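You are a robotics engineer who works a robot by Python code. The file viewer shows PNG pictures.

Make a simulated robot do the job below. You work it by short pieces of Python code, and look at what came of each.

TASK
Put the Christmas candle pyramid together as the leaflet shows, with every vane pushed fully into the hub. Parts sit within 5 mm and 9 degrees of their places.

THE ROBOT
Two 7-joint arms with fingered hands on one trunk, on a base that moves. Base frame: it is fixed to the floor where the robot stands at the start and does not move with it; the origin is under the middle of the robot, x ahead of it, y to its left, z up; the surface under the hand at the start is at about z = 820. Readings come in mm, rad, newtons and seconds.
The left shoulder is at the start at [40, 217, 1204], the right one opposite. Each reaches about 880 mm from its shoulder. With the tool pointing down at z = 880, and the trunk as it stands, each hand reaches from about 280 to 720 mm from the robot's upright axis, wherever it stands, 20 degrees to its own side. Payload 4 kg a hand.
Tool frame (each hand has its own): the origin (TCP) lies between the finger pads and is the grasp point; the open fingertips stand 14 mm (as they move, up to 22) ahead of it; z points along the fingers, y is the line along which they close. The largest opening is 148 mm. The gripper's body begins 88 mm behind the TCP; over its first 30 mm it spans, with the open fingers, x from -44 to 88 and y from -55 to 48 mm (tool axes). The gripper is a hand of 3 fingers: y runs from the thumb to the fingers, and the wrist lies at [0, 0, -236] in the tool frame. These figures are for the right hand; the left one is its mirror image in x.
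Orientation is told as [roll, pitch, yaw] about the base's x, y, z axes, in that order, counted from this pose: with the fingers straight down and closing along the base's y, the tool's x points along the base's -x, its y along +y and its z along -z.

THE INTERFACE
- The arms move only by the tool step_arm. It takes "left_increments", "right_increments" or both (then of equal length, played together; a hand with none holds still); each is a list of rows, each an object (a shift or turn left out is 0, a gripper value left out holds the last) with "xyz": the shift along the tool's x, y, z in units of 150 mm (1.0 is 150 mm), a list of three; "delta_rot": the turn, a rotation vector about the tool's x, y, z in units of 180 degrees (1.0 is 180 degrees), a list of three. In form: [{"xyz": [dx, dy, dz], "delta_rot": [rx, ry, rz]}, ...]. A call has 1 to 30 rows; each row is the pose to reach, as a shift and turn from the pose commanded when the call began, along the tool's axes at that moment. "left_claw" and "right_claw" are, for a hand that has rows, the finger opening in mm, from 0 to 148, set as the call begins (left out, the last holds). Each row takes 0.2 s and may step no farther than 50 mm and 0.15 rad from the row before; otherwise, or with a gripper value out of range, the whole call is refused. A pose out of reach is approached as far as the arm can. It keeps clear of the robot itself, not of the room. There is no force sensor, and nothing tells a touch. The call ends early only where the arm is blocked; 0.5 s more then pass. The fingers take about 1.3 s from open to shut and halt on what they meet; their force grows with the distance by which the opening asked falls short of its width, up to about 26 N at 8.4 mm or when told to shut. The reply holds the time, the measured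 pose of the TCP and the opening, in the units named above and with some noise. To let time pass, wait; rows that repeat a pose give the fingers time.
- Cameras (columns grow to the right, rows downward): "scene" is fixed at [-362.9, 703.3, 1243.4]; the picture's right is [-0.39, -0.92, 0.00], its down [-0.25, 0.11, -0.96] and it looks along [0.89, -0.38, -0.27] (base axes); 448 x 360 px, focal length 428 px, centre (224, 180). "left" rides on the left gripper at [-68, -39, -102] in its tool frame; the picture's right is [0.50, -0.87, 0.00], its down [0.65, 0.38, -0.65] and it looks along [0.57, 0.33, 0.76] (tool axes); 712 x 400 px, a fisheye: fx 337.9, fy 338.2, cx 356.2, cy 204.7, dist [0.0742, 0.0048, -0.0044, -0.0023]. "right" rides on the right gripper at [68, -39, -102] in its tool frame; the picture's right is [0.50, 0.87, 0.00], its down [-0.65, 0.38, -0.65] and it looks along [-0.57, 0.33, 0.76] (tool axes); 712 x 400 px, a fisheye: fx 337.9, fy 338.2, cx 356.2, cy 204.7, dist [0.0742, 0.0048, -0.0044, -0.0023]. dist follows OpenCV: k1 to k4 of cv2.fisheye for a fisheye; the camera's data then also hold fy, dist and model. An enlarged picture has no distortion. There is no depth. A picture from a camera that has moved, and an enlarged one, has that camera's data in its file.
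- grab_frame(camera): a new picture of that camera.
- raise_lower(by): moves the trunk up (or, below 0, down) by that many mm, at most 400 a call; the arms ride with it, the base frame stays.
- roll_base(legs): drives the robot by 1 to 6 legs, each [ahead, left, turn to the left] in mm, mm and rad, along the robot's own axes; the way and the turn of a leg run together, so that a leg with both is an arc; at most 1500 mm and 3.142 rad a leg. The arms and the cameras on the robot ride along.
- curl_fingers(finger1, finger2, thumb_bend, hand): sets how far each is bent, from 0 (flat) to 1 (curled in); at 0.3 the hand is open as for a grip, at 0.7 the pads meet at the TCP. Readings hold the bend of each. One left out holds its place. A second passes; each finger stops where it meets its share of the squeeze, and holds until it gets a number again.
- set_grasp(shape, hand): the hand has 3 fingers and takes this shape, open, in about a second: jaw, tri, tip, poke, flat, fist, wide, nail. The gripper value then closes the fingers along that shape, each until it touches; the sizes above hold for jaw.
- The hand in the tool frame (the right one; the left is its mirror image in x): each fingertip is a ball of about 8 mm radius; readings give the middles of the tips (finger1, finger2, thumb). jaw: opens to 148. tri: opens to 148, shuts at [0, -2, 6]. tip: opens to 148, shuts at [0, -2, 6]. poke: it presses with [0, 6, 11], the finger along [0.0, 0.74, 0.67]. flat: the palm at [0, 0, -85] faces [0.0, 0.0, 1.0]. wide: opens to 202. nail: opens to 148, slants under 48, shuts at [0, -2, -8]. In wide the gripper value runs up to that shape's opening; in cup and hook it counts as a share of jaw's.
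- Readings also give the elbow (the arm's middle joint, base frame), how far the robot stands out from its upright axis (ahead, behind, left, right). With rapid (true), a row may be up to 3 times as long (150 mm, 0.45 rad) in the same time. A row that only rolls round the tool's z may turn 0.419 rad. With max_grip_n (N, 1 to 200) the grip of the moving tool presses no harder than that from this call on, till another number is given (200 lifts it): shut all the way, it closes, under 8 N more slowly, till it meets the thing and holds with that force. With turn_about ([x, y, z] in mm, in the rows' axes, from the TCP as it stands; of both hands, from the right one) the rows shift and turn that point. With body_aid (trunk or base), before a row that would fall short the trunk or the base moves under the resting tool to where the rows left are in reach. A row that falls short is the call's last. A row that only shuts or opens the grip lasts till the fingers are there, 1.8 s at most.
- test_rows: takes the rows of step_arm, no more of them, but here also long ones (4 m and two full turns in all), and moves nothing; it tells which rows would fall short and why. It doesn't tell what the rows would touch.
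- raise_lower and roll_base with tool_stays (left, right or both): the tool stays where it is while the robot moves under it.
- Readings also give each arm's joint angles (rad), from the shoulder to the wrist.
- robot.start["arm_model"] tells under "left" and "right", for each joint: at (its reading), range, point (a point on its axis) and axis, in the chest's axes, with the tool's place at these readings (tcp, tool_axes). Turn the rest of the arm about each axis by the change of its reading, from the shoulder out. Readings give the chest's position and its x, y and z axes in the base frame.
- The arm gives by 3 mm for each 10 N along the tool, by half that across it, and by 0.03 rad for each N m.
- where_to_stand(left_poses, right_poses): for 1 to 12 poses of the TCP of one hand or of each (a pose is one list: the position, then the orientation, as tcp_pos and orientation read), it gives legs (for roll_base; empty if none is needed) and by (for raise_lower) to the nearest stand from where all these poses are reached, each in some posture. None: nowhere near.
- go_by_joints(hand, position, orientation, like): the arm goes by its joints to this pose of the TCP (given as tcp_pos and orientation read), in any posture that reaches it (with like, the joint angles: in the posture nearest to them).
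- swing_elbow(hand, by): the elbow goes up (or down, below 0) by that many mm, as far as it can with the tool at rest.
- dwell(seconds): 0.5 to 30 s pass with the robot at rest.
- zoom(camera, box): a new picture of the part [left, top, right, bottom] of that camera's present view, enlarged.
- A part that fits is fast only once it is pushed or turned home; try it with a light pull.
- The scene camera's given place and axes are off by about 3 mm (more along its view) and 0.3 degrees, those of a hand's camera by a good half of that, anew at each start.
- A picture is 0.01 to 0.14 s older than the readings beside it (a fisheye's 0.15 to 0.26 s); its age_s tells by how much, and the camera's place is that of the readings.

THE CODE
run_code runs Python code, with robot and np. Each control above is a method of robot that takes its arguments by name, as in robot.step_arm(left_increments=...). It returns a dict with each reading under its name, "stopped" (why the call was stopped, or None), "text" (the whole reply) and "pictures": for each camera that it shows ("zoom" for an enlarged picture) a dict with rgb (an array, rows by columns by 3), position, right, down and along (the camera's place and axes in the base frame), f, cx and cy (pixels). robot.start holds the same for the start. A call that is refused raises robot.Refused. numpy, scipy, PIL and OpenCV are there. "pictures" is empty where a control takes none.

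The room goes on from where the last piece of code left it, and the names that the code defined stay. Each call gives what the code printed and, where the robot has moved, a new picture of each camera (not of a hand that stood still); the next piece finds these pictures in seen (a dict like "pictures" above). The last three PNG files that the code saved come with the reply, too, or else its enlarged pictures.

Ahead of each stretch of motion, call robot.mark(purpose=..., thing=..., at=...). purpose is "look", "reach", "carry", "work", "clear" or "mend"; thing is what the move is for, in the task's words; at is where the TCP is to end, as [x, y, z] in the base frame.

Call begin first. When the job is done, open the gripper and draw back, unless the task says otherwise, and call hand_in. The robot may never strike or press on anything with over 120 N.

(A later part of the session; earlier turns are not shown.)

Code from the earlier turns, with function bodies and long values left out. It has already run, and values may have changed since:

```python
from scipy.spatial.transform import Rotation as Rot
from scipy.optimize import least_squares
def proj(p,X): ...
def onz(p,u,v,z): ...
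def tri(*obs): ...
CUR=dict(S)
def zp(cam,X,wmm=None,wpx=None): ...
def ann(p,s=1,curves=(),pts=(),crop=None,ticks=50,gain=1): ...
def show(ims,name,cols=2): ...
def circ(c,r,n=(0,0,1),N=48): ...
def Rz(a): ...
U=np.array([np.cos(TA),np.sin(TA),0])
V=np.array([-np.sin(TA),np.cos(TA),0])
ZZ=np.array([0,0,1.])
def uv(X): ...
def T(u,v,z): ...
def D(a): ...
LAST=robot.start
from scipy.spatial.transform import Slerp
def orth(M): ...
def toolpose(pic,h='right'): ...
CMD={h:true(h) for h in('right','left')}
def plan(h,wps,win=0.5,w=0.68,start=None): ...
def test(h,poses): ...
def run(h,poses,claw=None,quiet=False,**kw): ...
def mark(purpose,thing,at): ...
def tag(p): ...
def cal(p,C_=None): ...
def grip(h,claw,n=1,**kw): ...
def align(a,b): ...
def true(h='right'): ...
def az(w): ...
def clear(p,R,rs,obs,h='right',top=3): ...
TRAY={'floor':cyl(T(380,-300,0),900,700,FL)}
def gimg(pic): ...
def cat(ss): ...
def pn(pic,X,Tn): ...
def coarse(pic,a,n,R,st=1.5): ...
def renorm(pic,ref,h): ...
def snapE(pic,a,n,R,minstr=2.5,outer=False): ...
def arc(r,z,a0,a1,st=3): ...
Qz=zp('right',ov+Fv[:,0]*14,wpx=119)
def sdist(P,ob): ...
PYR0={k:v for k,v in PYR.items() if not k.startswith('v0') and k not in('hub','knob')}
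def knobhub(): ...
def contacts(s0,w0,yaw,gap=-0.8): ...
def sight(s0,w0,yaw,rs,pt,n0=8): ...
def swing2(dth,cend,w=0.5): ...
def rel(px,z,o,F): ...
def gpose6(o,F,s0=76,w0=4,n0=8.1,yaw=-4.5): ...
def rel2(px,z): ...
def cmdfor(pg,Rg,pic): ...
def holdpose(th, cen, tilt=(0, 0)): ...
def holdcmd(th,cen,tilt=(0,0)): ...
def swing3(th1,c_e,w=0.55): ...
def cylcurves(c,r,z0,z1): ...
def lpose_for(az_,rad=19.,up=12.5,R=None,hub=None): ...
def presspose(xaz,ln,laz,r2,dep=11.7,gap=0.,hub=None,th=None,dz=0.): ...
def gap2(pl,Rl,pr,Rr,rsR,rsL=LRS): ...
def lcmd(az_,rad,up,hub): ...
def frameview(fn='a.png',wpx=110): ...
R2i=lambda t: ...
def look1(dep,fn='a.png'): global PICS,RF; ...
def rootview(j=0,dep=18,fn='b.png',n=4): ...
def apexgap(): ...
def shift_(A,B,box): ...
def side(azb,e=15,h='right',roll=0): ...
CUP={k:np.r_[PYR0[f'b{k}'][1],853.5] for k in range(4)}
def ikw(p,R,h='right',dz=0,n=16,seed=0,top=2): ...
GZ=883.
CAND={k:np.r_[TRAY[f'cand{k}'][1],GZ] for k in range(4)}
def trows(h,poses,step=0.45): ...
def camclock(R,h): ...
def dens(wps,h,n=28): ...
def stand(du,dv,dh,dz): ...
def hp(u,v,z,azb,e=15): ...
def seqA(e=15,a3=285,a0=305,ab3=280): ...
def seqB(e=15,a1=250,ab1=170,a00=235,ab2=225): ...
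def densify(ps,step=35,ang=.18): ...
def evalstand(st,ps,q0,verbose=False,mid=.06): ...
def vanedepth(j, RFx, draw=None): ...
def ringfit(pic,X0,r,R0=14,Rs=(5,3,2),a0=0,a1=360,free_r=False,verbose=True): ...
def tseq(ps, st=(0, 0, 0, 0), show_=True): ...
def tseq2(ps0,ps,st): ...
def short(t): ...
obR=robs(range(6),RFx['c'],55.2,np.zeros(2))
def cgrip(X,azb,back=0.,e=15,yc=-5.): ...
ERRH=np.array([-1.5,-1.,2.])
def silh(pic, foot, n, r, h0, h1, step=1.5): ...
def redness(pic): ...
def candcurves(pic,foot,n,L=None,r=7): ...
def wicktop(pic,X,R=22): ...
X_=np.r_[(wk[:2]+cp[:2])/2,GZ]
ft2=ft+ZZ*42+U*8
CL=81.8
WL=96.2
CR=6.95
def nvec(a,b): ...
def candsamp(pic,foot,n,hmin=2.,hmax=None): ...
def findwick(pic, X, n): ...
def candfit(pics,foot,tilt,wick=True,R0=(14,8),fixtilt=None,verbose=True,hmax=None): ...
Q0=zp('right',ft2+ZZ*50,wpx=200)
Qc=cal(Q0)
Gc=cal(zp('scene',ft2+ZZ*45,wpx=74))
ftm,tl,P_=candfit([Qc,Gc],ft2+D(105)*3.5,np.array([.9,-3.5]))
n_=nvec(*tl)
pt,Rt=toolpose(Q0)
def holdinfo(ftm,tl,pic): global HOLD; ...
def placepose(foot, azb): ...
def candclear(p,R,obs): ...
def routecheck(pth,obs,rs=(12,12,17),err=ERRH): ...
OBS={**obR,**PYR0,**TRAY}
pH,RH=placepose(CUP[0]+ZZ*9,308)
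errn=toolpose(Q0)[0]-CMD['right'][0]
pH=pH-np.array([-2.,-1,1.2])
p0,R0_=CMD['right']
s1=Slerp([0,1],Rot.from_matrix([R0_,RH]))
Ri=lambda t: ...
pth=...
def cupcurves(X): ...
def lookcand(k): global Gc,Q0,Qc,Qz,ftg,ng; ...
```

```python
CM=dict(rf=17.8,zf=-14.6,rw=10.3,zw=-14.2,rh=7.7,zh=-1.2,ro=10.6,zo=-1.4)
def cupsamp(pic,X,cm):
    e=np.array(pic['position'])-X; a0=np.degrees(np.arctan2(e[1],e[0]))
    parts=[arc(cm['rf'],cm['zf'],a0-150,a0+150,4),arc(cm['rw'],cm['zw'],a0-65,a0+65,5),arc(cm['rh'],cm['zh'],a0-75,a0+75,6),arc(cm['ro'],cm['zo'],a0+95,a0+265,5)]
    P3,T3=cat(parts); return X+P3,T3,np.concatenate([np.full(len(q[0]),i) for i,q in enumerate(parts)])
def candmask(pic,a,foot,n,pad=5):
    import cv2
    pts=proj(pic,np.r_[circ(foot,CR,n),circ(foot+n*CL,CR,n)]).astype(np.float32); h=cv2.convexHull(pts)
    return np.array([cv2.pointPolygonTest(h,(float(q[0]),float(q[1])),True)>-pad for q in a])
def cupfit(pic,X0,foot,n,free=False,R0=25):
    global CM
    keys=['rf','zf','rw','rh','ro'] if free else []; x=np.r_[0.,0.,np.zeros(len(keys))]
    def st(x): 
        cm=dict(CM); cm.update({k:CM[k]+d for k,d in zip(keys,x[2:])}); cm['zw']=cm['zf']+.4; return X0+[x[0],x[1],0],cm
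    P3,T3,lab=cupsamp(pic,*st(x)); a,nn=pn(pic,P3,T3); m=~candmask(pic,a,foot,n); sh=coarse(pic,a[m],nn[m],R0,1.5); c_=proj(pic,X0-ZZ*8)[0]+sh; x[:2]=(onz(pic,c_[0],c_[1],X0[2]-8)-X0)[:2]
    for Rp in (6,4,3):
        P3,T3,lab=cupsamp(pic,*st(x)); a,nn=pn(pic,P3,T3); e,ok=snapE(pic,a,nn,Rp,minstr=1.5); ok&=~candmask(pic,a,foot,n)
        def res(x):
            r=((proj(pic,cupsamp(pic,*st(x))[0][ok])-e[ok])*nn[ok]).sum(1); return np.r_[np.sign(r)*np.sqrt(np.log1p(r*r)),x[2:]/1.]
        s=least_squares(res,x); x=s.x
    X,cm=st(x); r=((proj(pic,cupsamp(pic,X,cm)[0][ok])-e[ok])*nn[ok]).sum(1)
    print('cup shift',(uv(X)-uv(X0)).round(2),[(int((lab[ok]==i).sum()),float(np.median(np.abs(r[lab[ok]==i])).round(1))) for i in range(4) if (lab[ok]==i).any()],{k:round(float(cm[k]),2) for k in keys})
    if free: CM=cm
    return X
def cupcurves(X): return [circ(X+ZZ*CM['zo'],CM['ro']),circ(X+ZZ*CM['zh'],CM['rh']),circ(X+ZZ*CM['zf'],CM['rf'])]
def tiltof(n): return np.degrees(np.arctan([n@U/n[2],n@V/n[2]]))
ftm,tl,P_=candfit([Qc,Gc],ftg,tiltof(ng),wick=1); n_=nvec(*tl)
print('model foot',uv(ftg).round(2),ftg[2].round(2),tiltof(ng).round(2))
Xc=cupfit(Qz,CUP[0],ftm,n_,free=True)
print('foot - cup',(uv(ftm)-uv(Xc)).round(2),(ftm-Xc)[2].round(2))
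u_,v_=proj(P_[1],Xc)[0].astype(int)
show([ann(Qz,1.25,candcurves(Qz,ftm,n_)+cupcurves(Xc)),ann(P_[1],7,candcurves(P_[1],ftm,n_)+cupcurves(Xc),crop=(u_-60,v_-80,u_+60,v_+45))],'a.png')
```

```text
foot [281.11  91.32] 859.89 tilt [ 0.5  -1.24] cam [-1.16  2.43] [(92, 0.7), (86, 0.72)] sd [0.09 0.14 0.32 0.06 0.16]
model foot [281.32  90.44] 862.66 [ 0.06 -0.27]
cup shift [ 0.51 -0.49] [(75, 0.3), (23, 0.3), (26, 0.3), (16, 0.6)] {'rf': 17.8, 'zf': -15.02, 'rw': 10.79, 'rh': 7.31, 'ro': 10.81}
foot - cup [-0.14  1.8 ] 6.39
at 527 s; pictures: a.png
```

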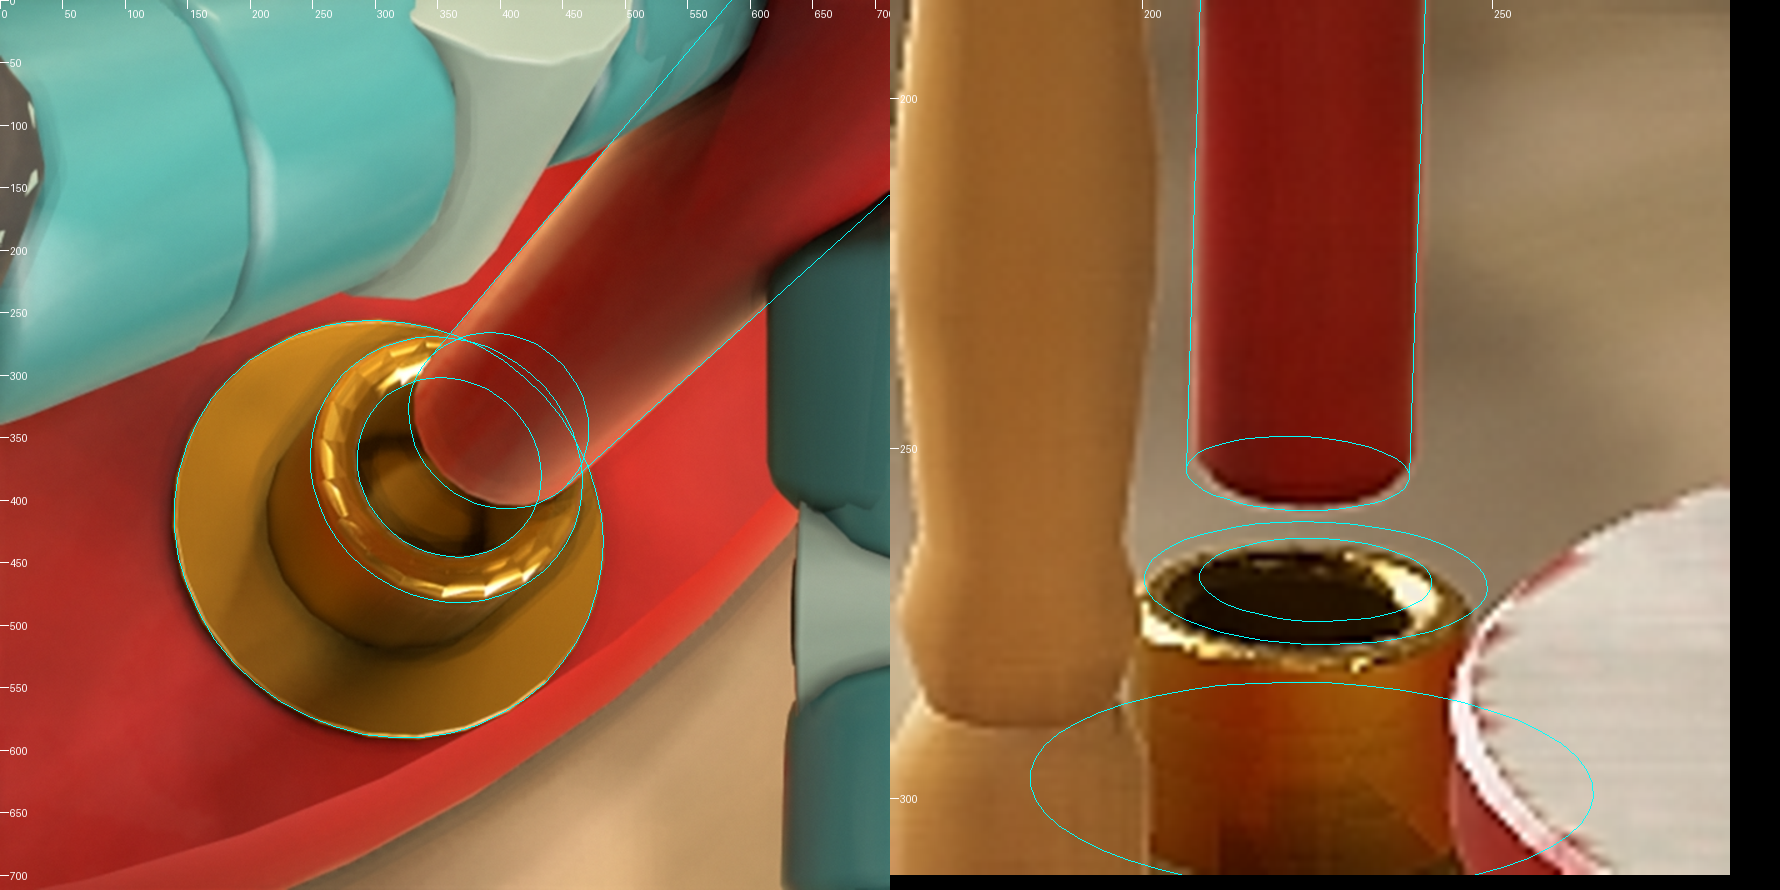

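```python
p0,R0_=CMD['right']; pa=p0-U*.1-V*.7-ZZ*4; pb=pa-ZZ*10.5
mark('carry','first candle into the far brass cup',pb-ZZ*9); run('right',plan('right',[(pa,R0_,14),(pb,R0_,12)],win=0.3)); print(LAST['right_fingertips'])
def viewcand(k,X=None):
    X=CUP[k] if X is None else X; lookcand(k)
    print('model foot - cup',(uv(ftg)-uv(X)).round(2),(ftg-X)[2].round(2),'tilt',tiltof(ng).round(1))
    show([ann(Qc,1.25,candcurves(Qc,ftg,ng)+cupcurves(X),pts=[ftg+ng*WL]),ann(Gc,2.4,candcurves(Gc,ftg,ng)+cupcurves(X)[:1],pts=[ftg+ng*WL],crop=(60,0,400,360))],'a.png')
viewcand(0,Xc)
```

```text
t=528.5 right uv=[287.28  90.44] z=908.4 err=[-1.6  -0.28  2.28] rot=[ 0.16  0.14 -0.26] w=17.0 bend=[0.69, 0.69, 0.65] q=[1.346, 0.808, -2.009, 1.1, -0.258, 1.223, 2.281] elbow=[ 283. -277.],1147.7 chest=1216.3 stopped=None
[[9.9, 5.6, 4.4], [-9.6, 6.2, 3.6], [0.0, -17.1, 6.0]]
model foot - cup [0.52 0.24] -4.14 tilt [ 0.1 -0.2]
at 529 s; pictures: scene, right, a.png
```

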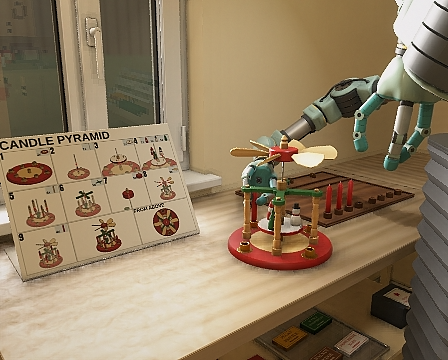

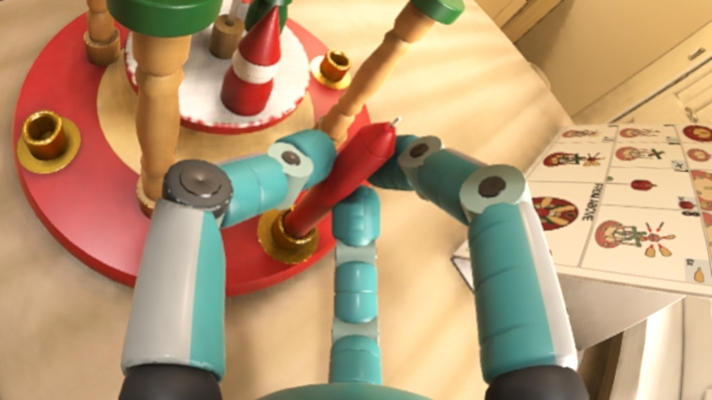

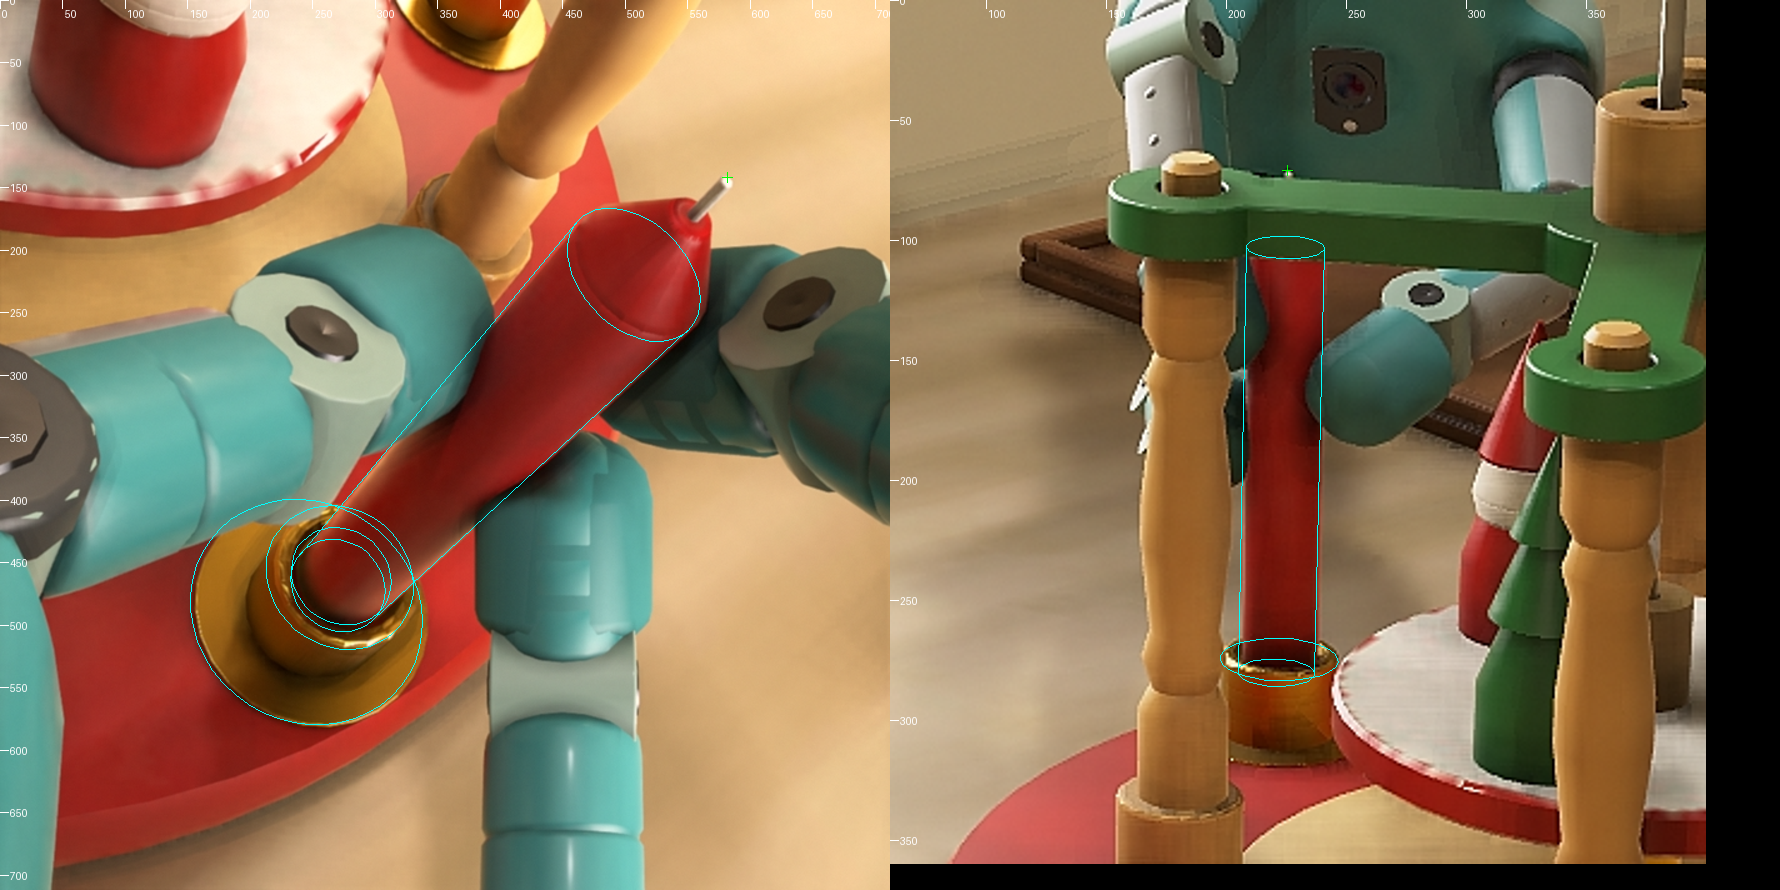

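```python
p0,R0_=CMD['right']; pb=p0-ZZ*12-U*.2
run('right',plan('right',[(pb,R0_,12)],win=0.3)); print(LAST['right_fingertips'])
viewcand(0,Xc)
def slip():
    w=findwick(Qc,ftg+ng*WL,ng); a,b=proj(Qc,[ftg+ng*(WL-.3),ftg+ng*(WL+.7)]); d=b-a; return round(float((w-a)@d/(d@d)),2),round(float(np.cross(d,w-a)/(d@d)),2)
print('wick vs model (along, across)',slip())
```

```text
t=530.2 right uv=[286.53  89.54] z=897.9 err=[-1.91 -1.29  3.81] rot=[ 0.27  0.16 -0.35] w=17.0 bend=[0.69, 0.69, 0.65] q=[1.319, 0.792, -2.002, 1.068, -0.257, 1.237, 2.258] elbow=[ 281. -276.],1135.9 chest=1216.4 stopped=None
[[9.9, 5.6, 4.4], [-9.6, 6.2, 3.6], [0.0, -17.1, 6.0]]
model foot - cup [-1.26  0.95] -14.77 tilt [ 0.1 -0.4]
wick vs model (along, across) (-3.65, 0.69)
at 530 s; pictures: scene, right, a.png
```

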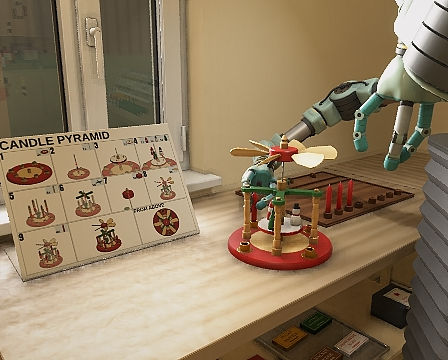

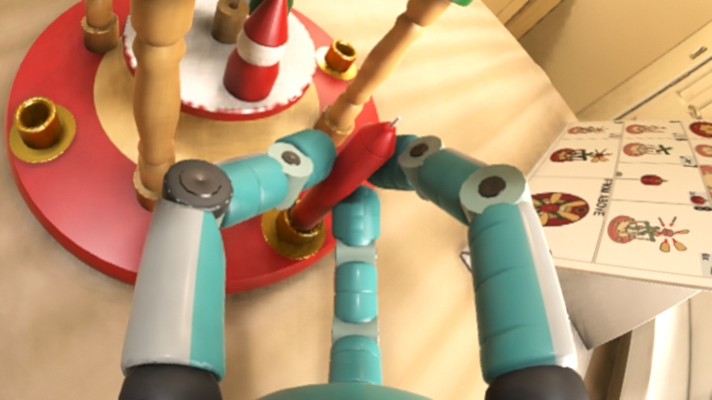

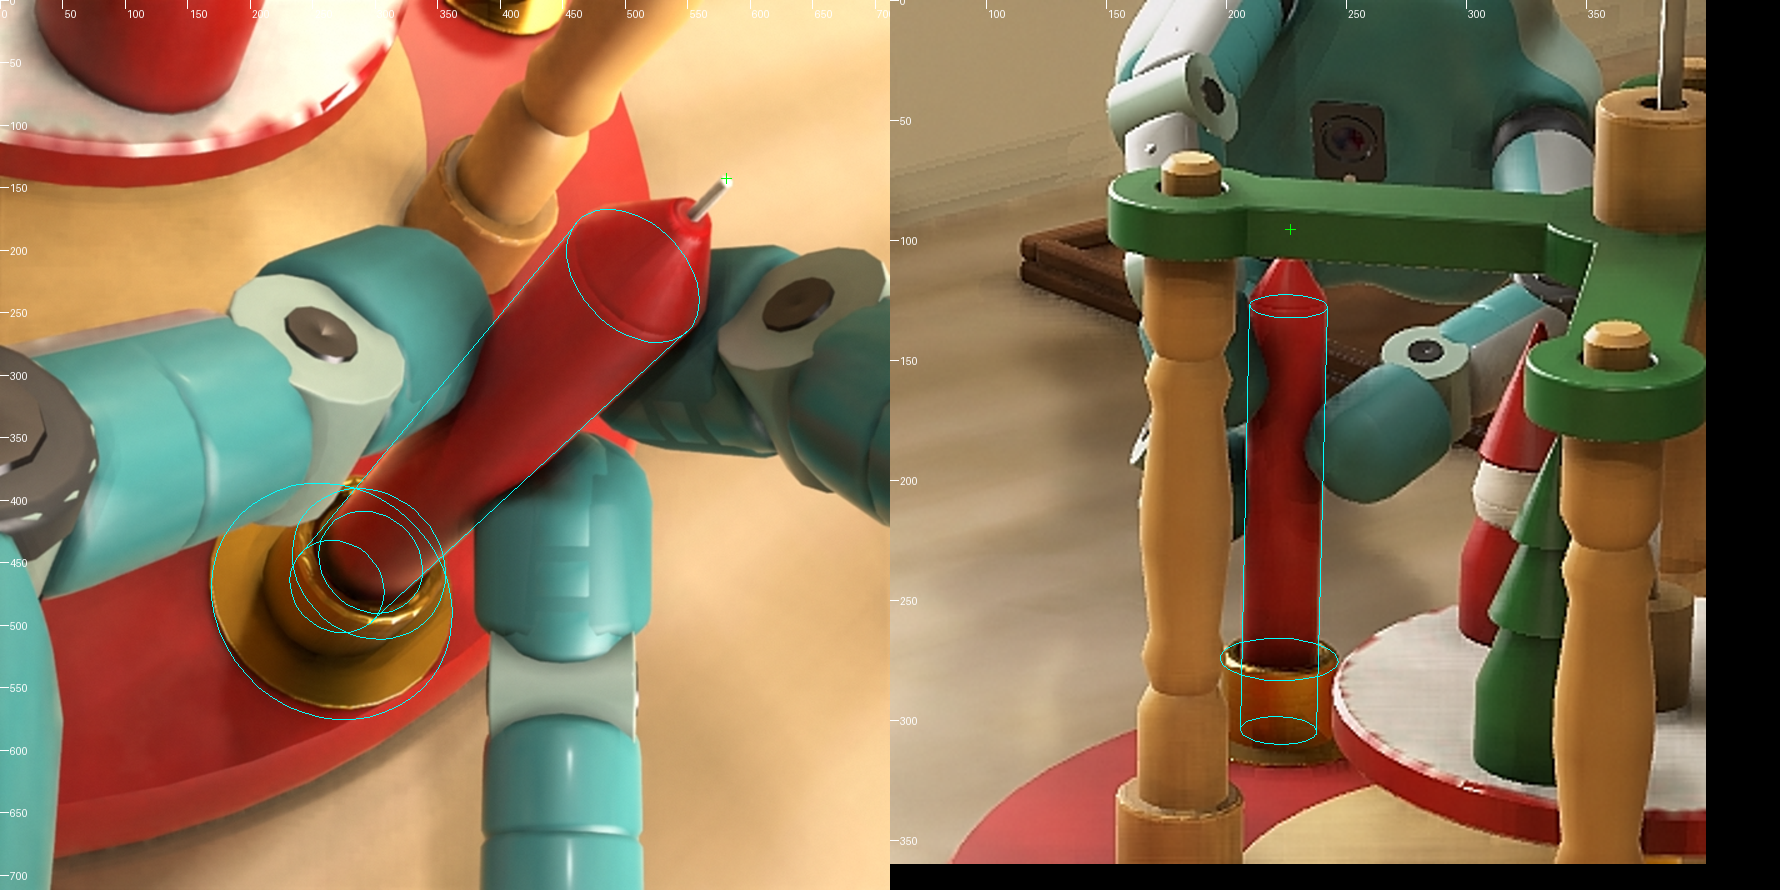

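```python
def placed(k): OBS[f'pc{k}']=('cyl',CUP[k][:2],7.5,838.,935.)
placed(0)
def topick(k,azb,via,back=40,e=15):
    pg,Rg=cgrip(CAND[k],azb,e=e); ph=pg-Rg[:,2]*back+ZZ*4-np.array([-2.,-1,1.]); p0,R0_=CMD['right']; zb=-R0_[:,2]*[1,1,0]; zb/=np.linalg.norm(zb)
    s1=Slerp([0,1],Rot.from_matrix([R0_,Rg])); Ri=lambda t:s1(t).as_matrix()
    w=[(p0+zb*1+ZZ*1.5,R0_,6),(p0+zb*32+ZZ*8,R0_,70)]+[(X,Ri(t) if np.isscalar(t) else t,v) for X,t,v in via]+[(ph,Rg,110)]
    return plan('right',w,win=0.5),pg,Rg
pth,pg,Rg=topick(2,285,[(T(335,10,930),.1,170),(T(312,-190,935),.6,220),(T(280,-290,920),.95,170)])
routecheck(pth,OBS,rs=(33,33,33)); print(clear(pg,Rg,[33]*3,OBS,top=4)); test('right',pth)
```

```text
18 rows; hand [(5.0, 'pc0', 'f1t', 3), (9.4, 'b0', 'f2t', 0), (15.4, 'post0', 'thm', 0), (18.9, 'cand2', 'tht', 13)] candle (999,)
[(6.9, 'cand2', 'f2t'), (8.7, 'ccup2', 'f2t'), (12.9, 'wick2', 'f2t'), (16.6, 'floor', 'f2m')]
18 rows: every row is in reach
right fingertips at the last pose, as now bent (base frame): [[605.0, -120.0, 908.0], [608.0, -125.0, 888.0], [586.0, -132.0, 897.0]]
at 530 s; pictures: scene
```

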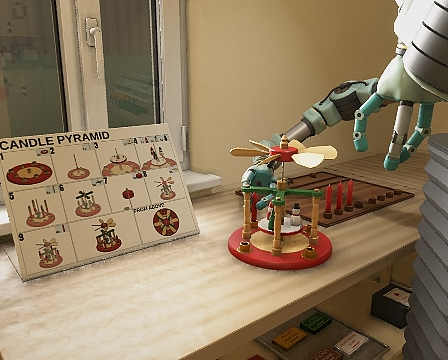

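```python
mark('reach','second candle',pg); run('right',pth,claw=50)
def findcand(k):
    global Q0,Qc,X_
    Q0=zp('right',CAND[k]-ZZ*3,wpx=170); Qc=cal(Q0); ft=np.r_[CAND[k][:2],826.8]
    f_,t_,P_=candfit([Qc],ft,np.zeros(2),wick=False,fixtilt=.3)
    cp=ringfit(Qc,np.r_[CAND[k][:2],841.5],11.6,R0=12,a0=150,a1=400)
    # keep the known height: slide along the line of sight
    m=f_+nvec(*t_)*56; e=m-np.array(Qc['position']); print('cand mid',(uv(m)-uv(CAND[k])).round(1),m[2].round(1))
    Gc=cal(zp('scene',CUP[0]+ZZ*42,wpx=78))
    show([ann(Qc,1.25,candcurves(Qc,ft,ZZ)+[circ(np.r_[ft[:2],841.5],12)],pts=[np.r_[ft[:2],923]]),ann(Gc,2.4,crop=(60,0,400,360))],'a.png'); return m,cp
m_,cp=findcand(2)
```

```text
t=535.9 right uv=[ 248.88 -273.94] z=898.9 err=[-1.57 -1.23  1.14] rot=[-0.03  0.26 -0.11] w=49.2 bend=[0.57, 0.57, 0.57] q=[1.089, 1.642, -2.154, 1.571, -0.08, 1.354, 1.702] elbow=[ 177. -557.],1203.5 chest=1217.0 stopped=None
foot [ 233.38 -231.5 ] 826.64 tilt [-0.09  0.01] cam [] [(100, 1.06)] sd [0.12 0.44 0.66 0.05 0.29]
ring [1.11 0.85] r 11.6 n 47 med 0.62
cand mid [1. 1.] 882.6
at 536 s; pictures: scene, right, a.png
```

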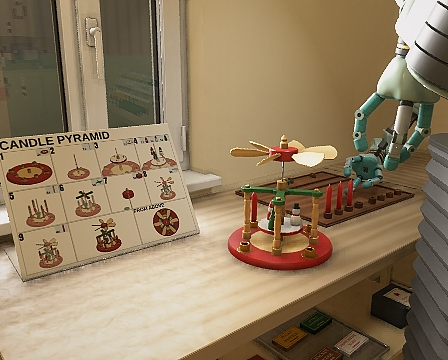

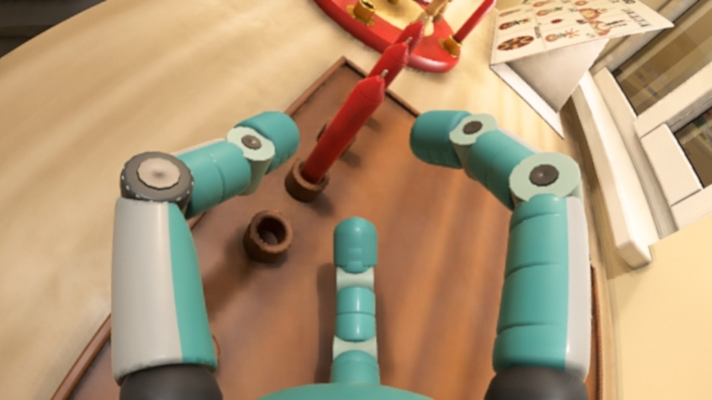

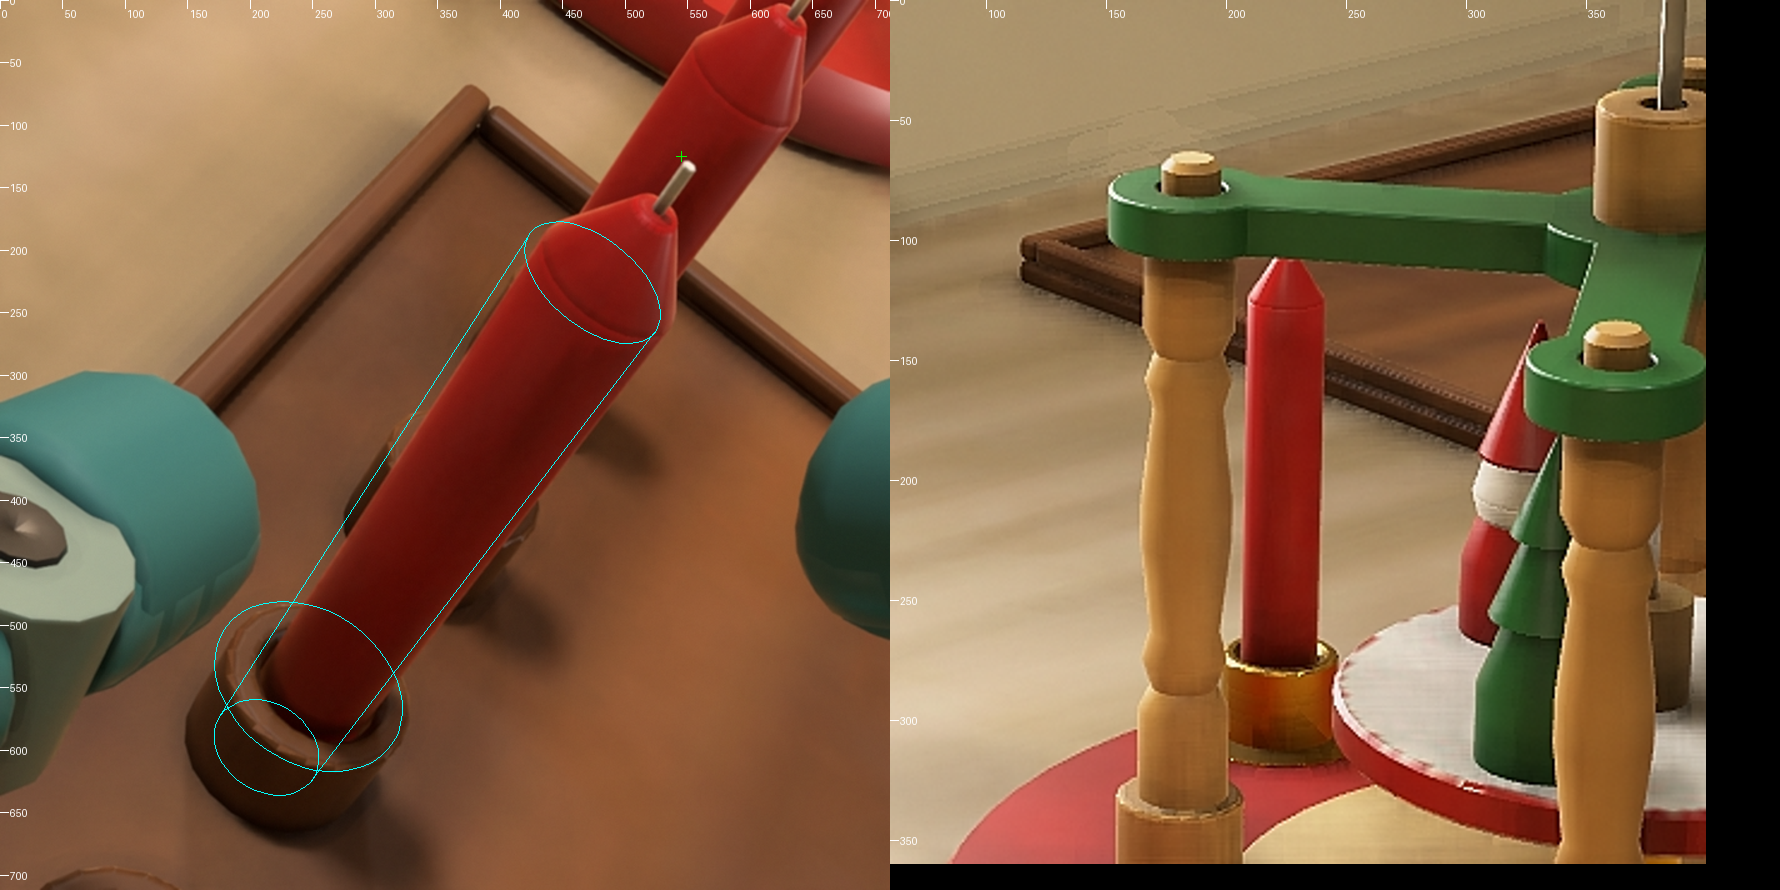

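```python
def pick(k,m,azb,name,e=15):
    global X_
    X_=np.r_[m[:2],GZ]; pg,Rg=cgrip(X_,azb,e=e); p1,R1=cmdfor(pg,Rg,Q0)
    mark('reach',name,p1); run('right',plan('right',[(p1-Rg[:,2]*14,R1,70),(p1,R1,35)],win=0.3))
    pt,Rt=toolpose(CUR['right']); rel=Rt.T@(X_-pt); print('candle in tool',rel.round(1))
    if abs(rel[1]+5)<3 and abs(rel[2]-5.5)<2.5:
        grip('right',0,max_grip_n=8); print(LAST['right_fingertips'])
    true('right'); pt,Rt=toolpose(CUR['right']); f_=pt+Rt@HOLD[0]; n_=Rt@HOLD[1]
    Qc=cal(zp('right',X_-ZZ*3,wpx=220)); Gc=cal(zp('scene',X_-ZZ*10,wpx=74))
    show([ann(Qc,1.25,candcurves(Qc,f_,n_),pts=[f_+n_*WL]),ann(Gc,2,candcurves(Gc,f_,n_))],'a.png')
pick(2,m_,285,'second candle')
```

```text
t=537.7 right uv=[ 238.24 -233.99] z=885.3 err=[-2.61  0.36  1.23] rot=[ 0.19  0.1  -0.14] w=49.2 bend=[0.57, 0.57, 0.57] q=[1.073, 1.583, -2.149, 1.644, 0.026, 1.216, 1.682] elbow=[ 193. -545.],1193.5 chest=1217.0 stopped=None
candle in tool [-1.7 -3.8  3.3]
t=539.5 right uv=[ 238.25 -234.52] z=885.0 err=[-2.46 -0.15  0.97] rot=[ 0.17  0.14 -0.12] w=17.8 bend=[0.67, 0.66, 0.66] q=[1.073, 1.585, -2.149, 1.644, 0.026, 1.216, 1.682] elbow=[ 195. -546.],1194.5 chest=1217.0 stopped=None
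[[12.3, 8.6, 4.4], [-13.4, 10.1, 4.2], [1.2, -14.3, 5.2]]
at 540 s; pictures: scene, right, a.png
```

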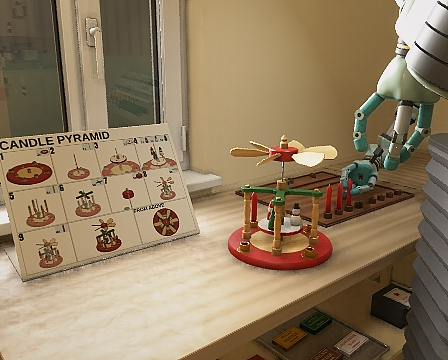

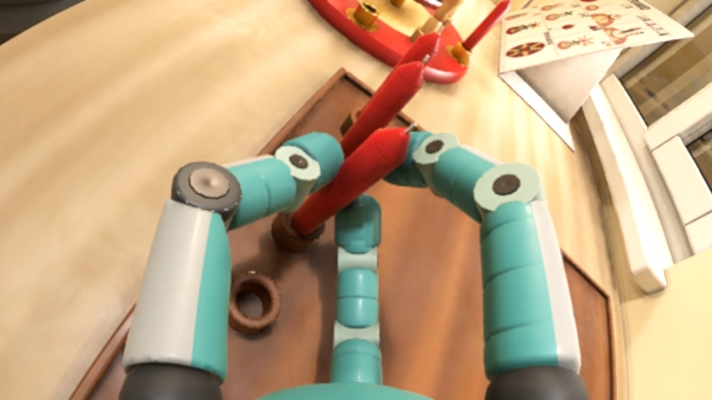

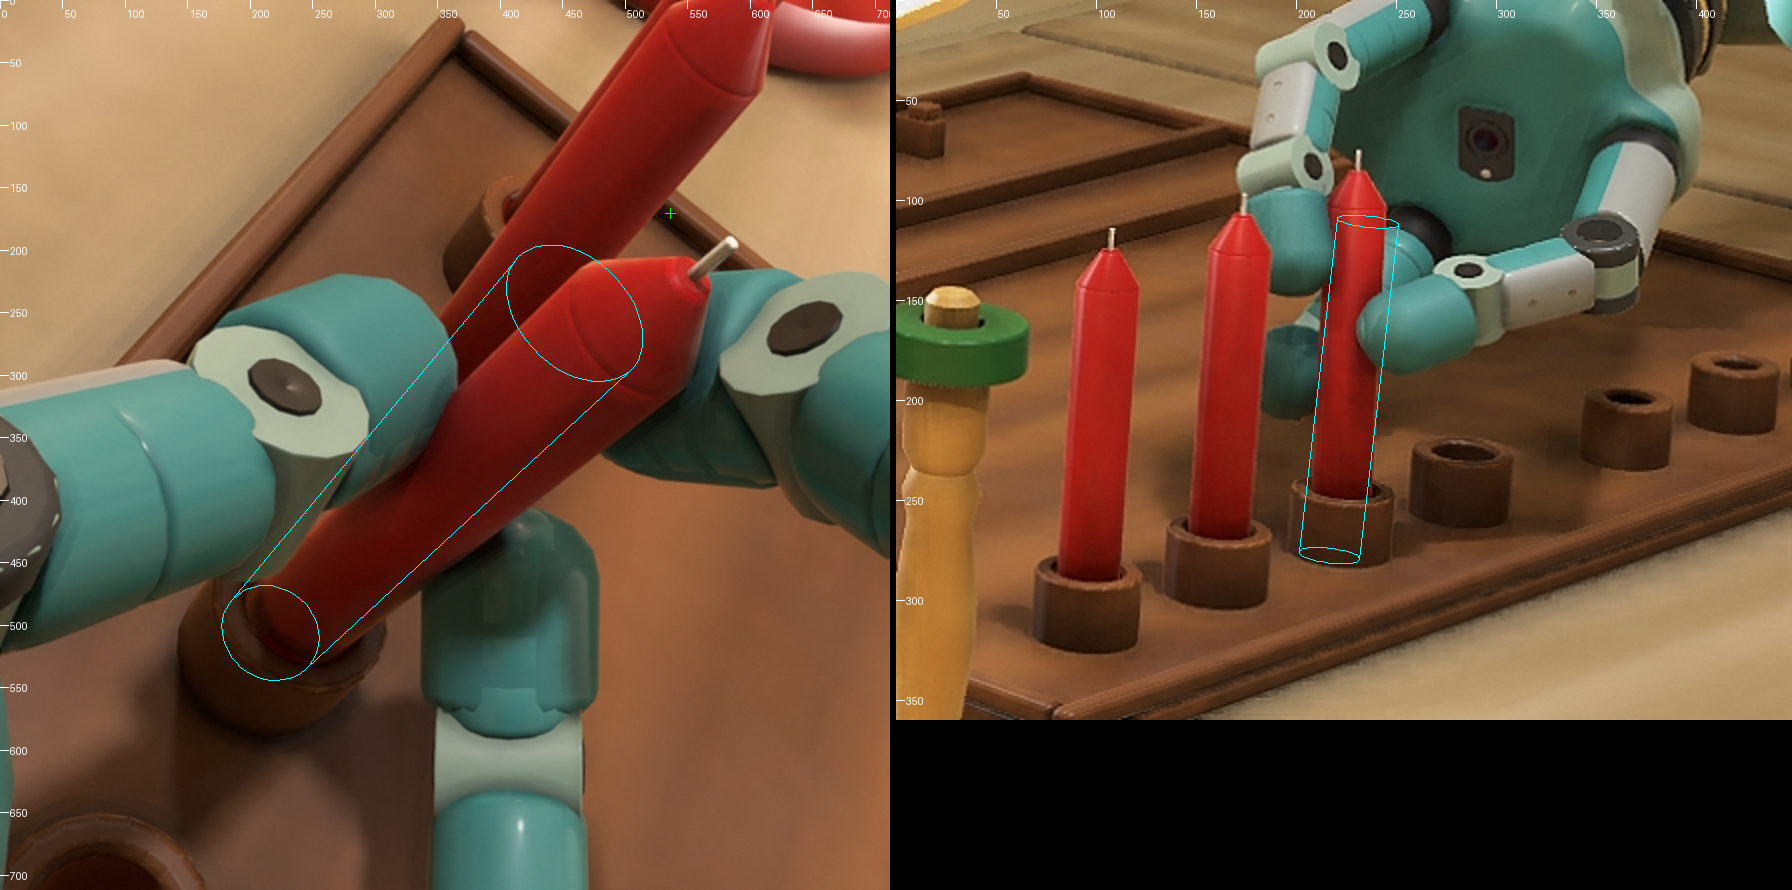

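```python
[OBS.pop(k) for k in ('cand2','wick2')]
p0,R0_=CMD['right']; Rm=placepose(CUP[3],274)[1]; s1=Slerp([0,1],Rot.from_matrix([R0_,Rm]))
pth=plan('right',[(p0+ZZ*18,R0_,35),(p0+ZZ*40-U*12,R0_,80),(T(190,-205,940),s1(.8).as_matrix(),130)],win=0.4)
routecheck(pth[2:],{k:v for k,v in OBS.items() if k!='ccup2'})
mark('carry','second candle to the right brass cup',CUP[3]+ZZ*44); run('right',pth); print(LAST['right_fingertips'])
def fitheld(fn='a.png',dfoot=np.zeros(3)):
    global Q0,Qc,Gc,ftm,tl
    true('right'); pt,Rt=toolpose(CUR['right']); f_=pt+Rt@HOLD[0]+dfoot; n_=Rt@HOLD[1]
    Q0=zp('right',f_+ZZ*50,wpx=200); Qc=cal(Q0); Gc=cal(zp('scene',f_+ZZ*45,wpx=74))
    ftm,tl,P_=candfit([Qc,Gc],f_,tiltof(n_)); ftm,tl,P_=candfit([Qc,Gc],ftm,tl); n_=nvec(*tl)
    show([ann(P_[0],1.25,candcurves(P_[0],ftm,n_),pts=[ftm+n_*WL]),ann(P_[1],2,candcurves(P_[1],ftm,n_),pts=[ftm+n_*WL])],fn)
    pt,Rt=toolpose(Q0); print('foot in tool',Rt.T@(ftm-pt),'axis',Rt.T@n_)
fitheld()
```

```text
7 rows; hand [(21.3, 'cand1', 'f2t', 4), (26.3, 'ccup3', 'f2m', 0), (26.9, 'wick1', 'f2t', 4), (30.5, 'floor', 'f2m', 0)] candle (6.3, 'floor', 0)
t=541.8 right uv=[ 187.9  -205.44] z=941.1 err=[-1.92 -0.94  1.13] rot=[0.02 0.25 0.25] w=15.7 bend=[0.67, 0.66, 0.67] q=[1.094, 1.829, -2.03, 2.133, 0.183, 0.693, 1.883] elbow=[ 136. -592.],1231.4 chest=1210.8 stopped=None
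[[11.9, 7.4, 4.0], [-14.0, 8.2, 3.3], [1.2, -14.3, 5.2]]
foot [ 181.58 -202.15] 886.03 tilt [ 1.65 -1.3 ] cam [ 0.85 -3.48] [(47, 1.91), (82, 0.72)] sd [0.06 0.21 0.32 0.08 0.17]
foot [ 180.92 -201.83] 891.6 tilt [ 3.24 -3.32] cam [ 1.42 -6.92] [(56, 1.51), (67, 0.65)] sd [0.06 0.16 0.26 0.08 0.15]
foot in tool [-44.75  -6.24  19.97] axis [ 0.93  0.05 -0.38]
at 542 s; pictures: scene, right, a.png
```

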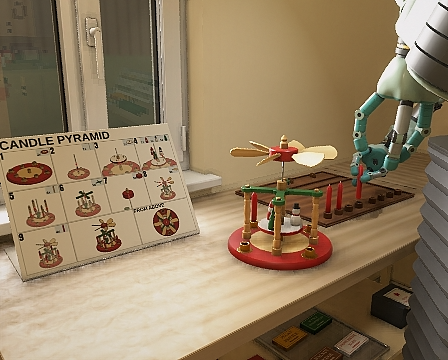

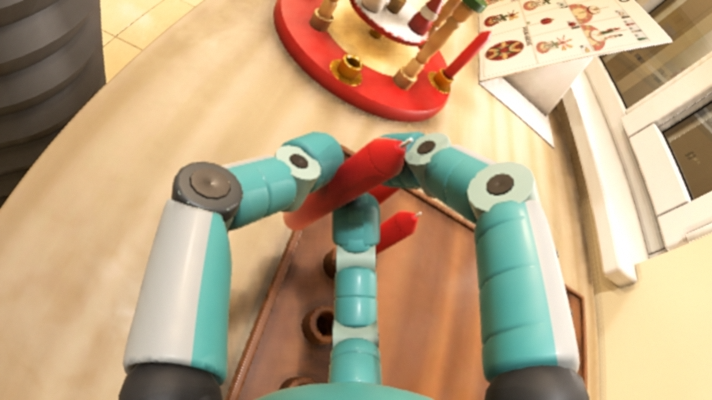

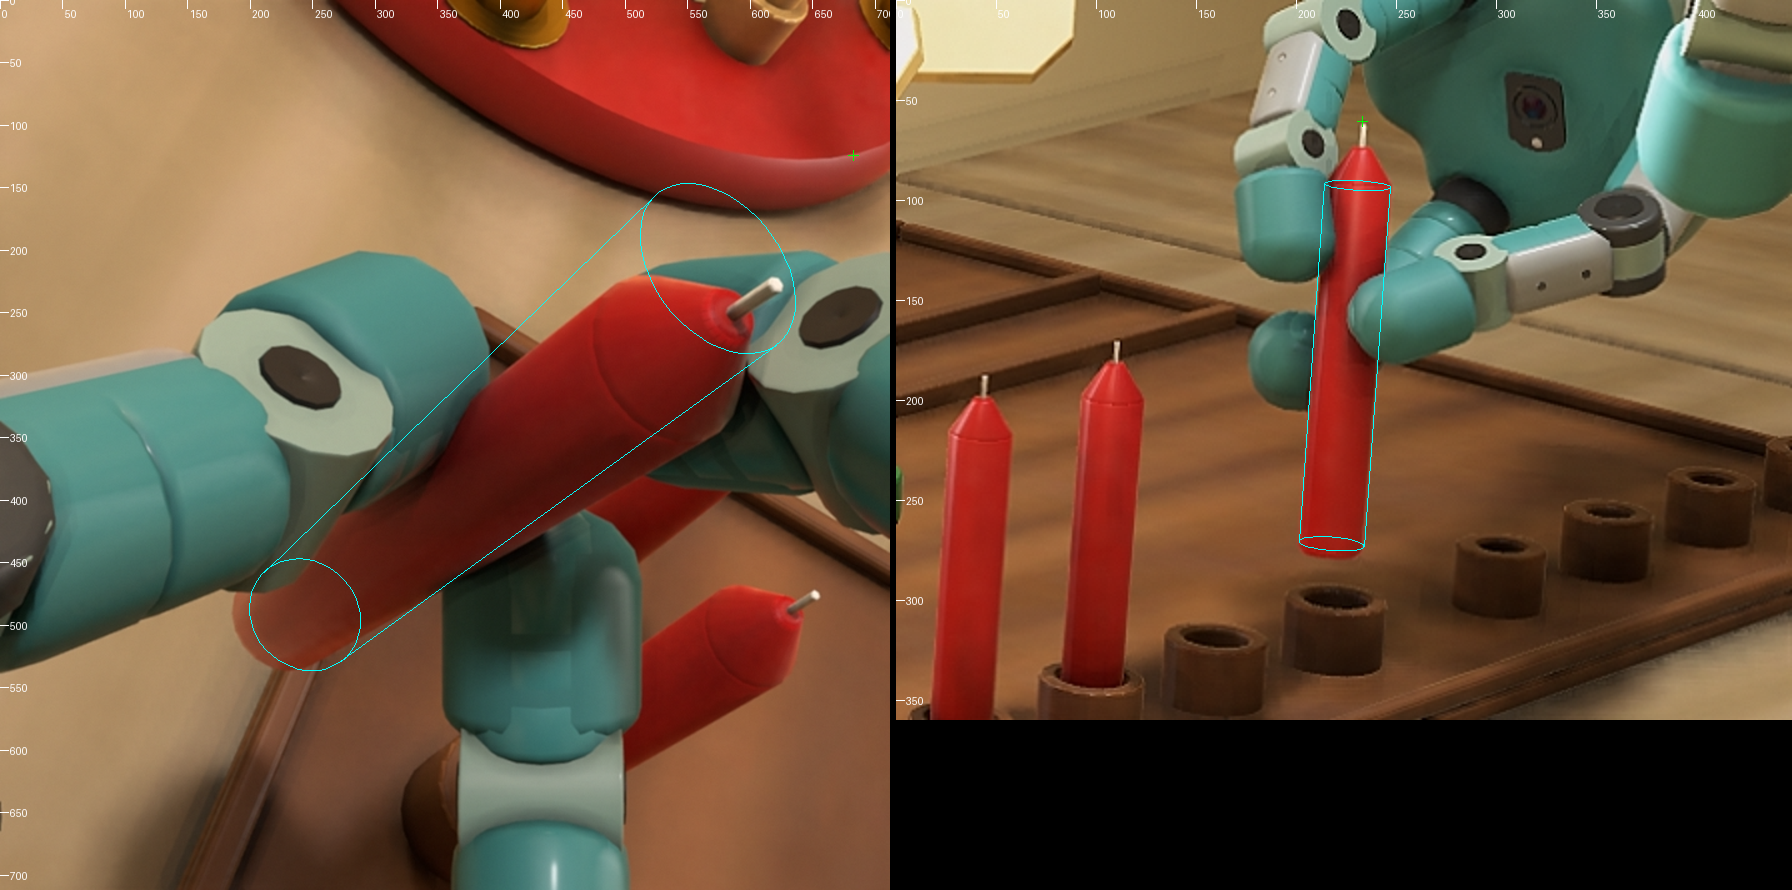

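```python
def fitman(wr,fr,wg,fg,fn='a.png'):
    global ftm,tl
    w_=tri((Qc,*wr),(Gc,*wg))[0]; f_=tri((Qc,*fr),(Gc,*fg))[0]; n_=(w_-f_)/np.linalg.norm(w_-f_); print('len',np.linalg.norm(w_-f_).round(1),'tilt',tiltof(n_).round(1))
    ftm,tl,P_=candfit([Qc,Gc],w_-n_*WL,tiltof(n_)); ftm,tl,P_=candfit([Qc,Gc],ftm,tl); n_=nvec(*tl)
    show([ann(P_[0],1.25,candcurves(P_[0],ftm,n_),pts=[ftm+n_*WL]),ann(P_[1],2,candcurves(P_[1],ftm,n_),pts=[ftm+n_*WL])],fn)
    pt,Rt=toolpose(Q0); a=Rt.T@(ftm-pt); b=Rt.T@n_; print('foot in tool',a,'axis',b,'e',np.degrees(np.arcsin(-b[2])).round(1),'at x=0',a-b*a[0]/b[0])
fitman((777/1.25,284/1.25),(286/1.25,614/1.25),(467/2,126/2),(432/2,549/2))
```

```text
len 95.4 tilt [ 5.1 -7. ]
foot [ 180.05 -198.32] 882.01 tilt [ 5.   -6.68] cam [-0.25  0.82] [(83, 0.33), (81, 0.5)] sd [0.04 0.15 0.28 0.06 0.11]
foot [ 180.05 -198.32] 882.0 tilt [ 5.   -6.67] cam [-0.25  0.83] [(83, 0.31), (81, 0.51)] sd [0.04 0.15 0.28 0.06 0.11]
foot in tool [-52.72  -6.67  26.43] axis [ 0.9   0.07 -0.43] e 25.6 at x=0 [ 0.   -2.59  1.05]
at 542 s; pictures: a.png
```

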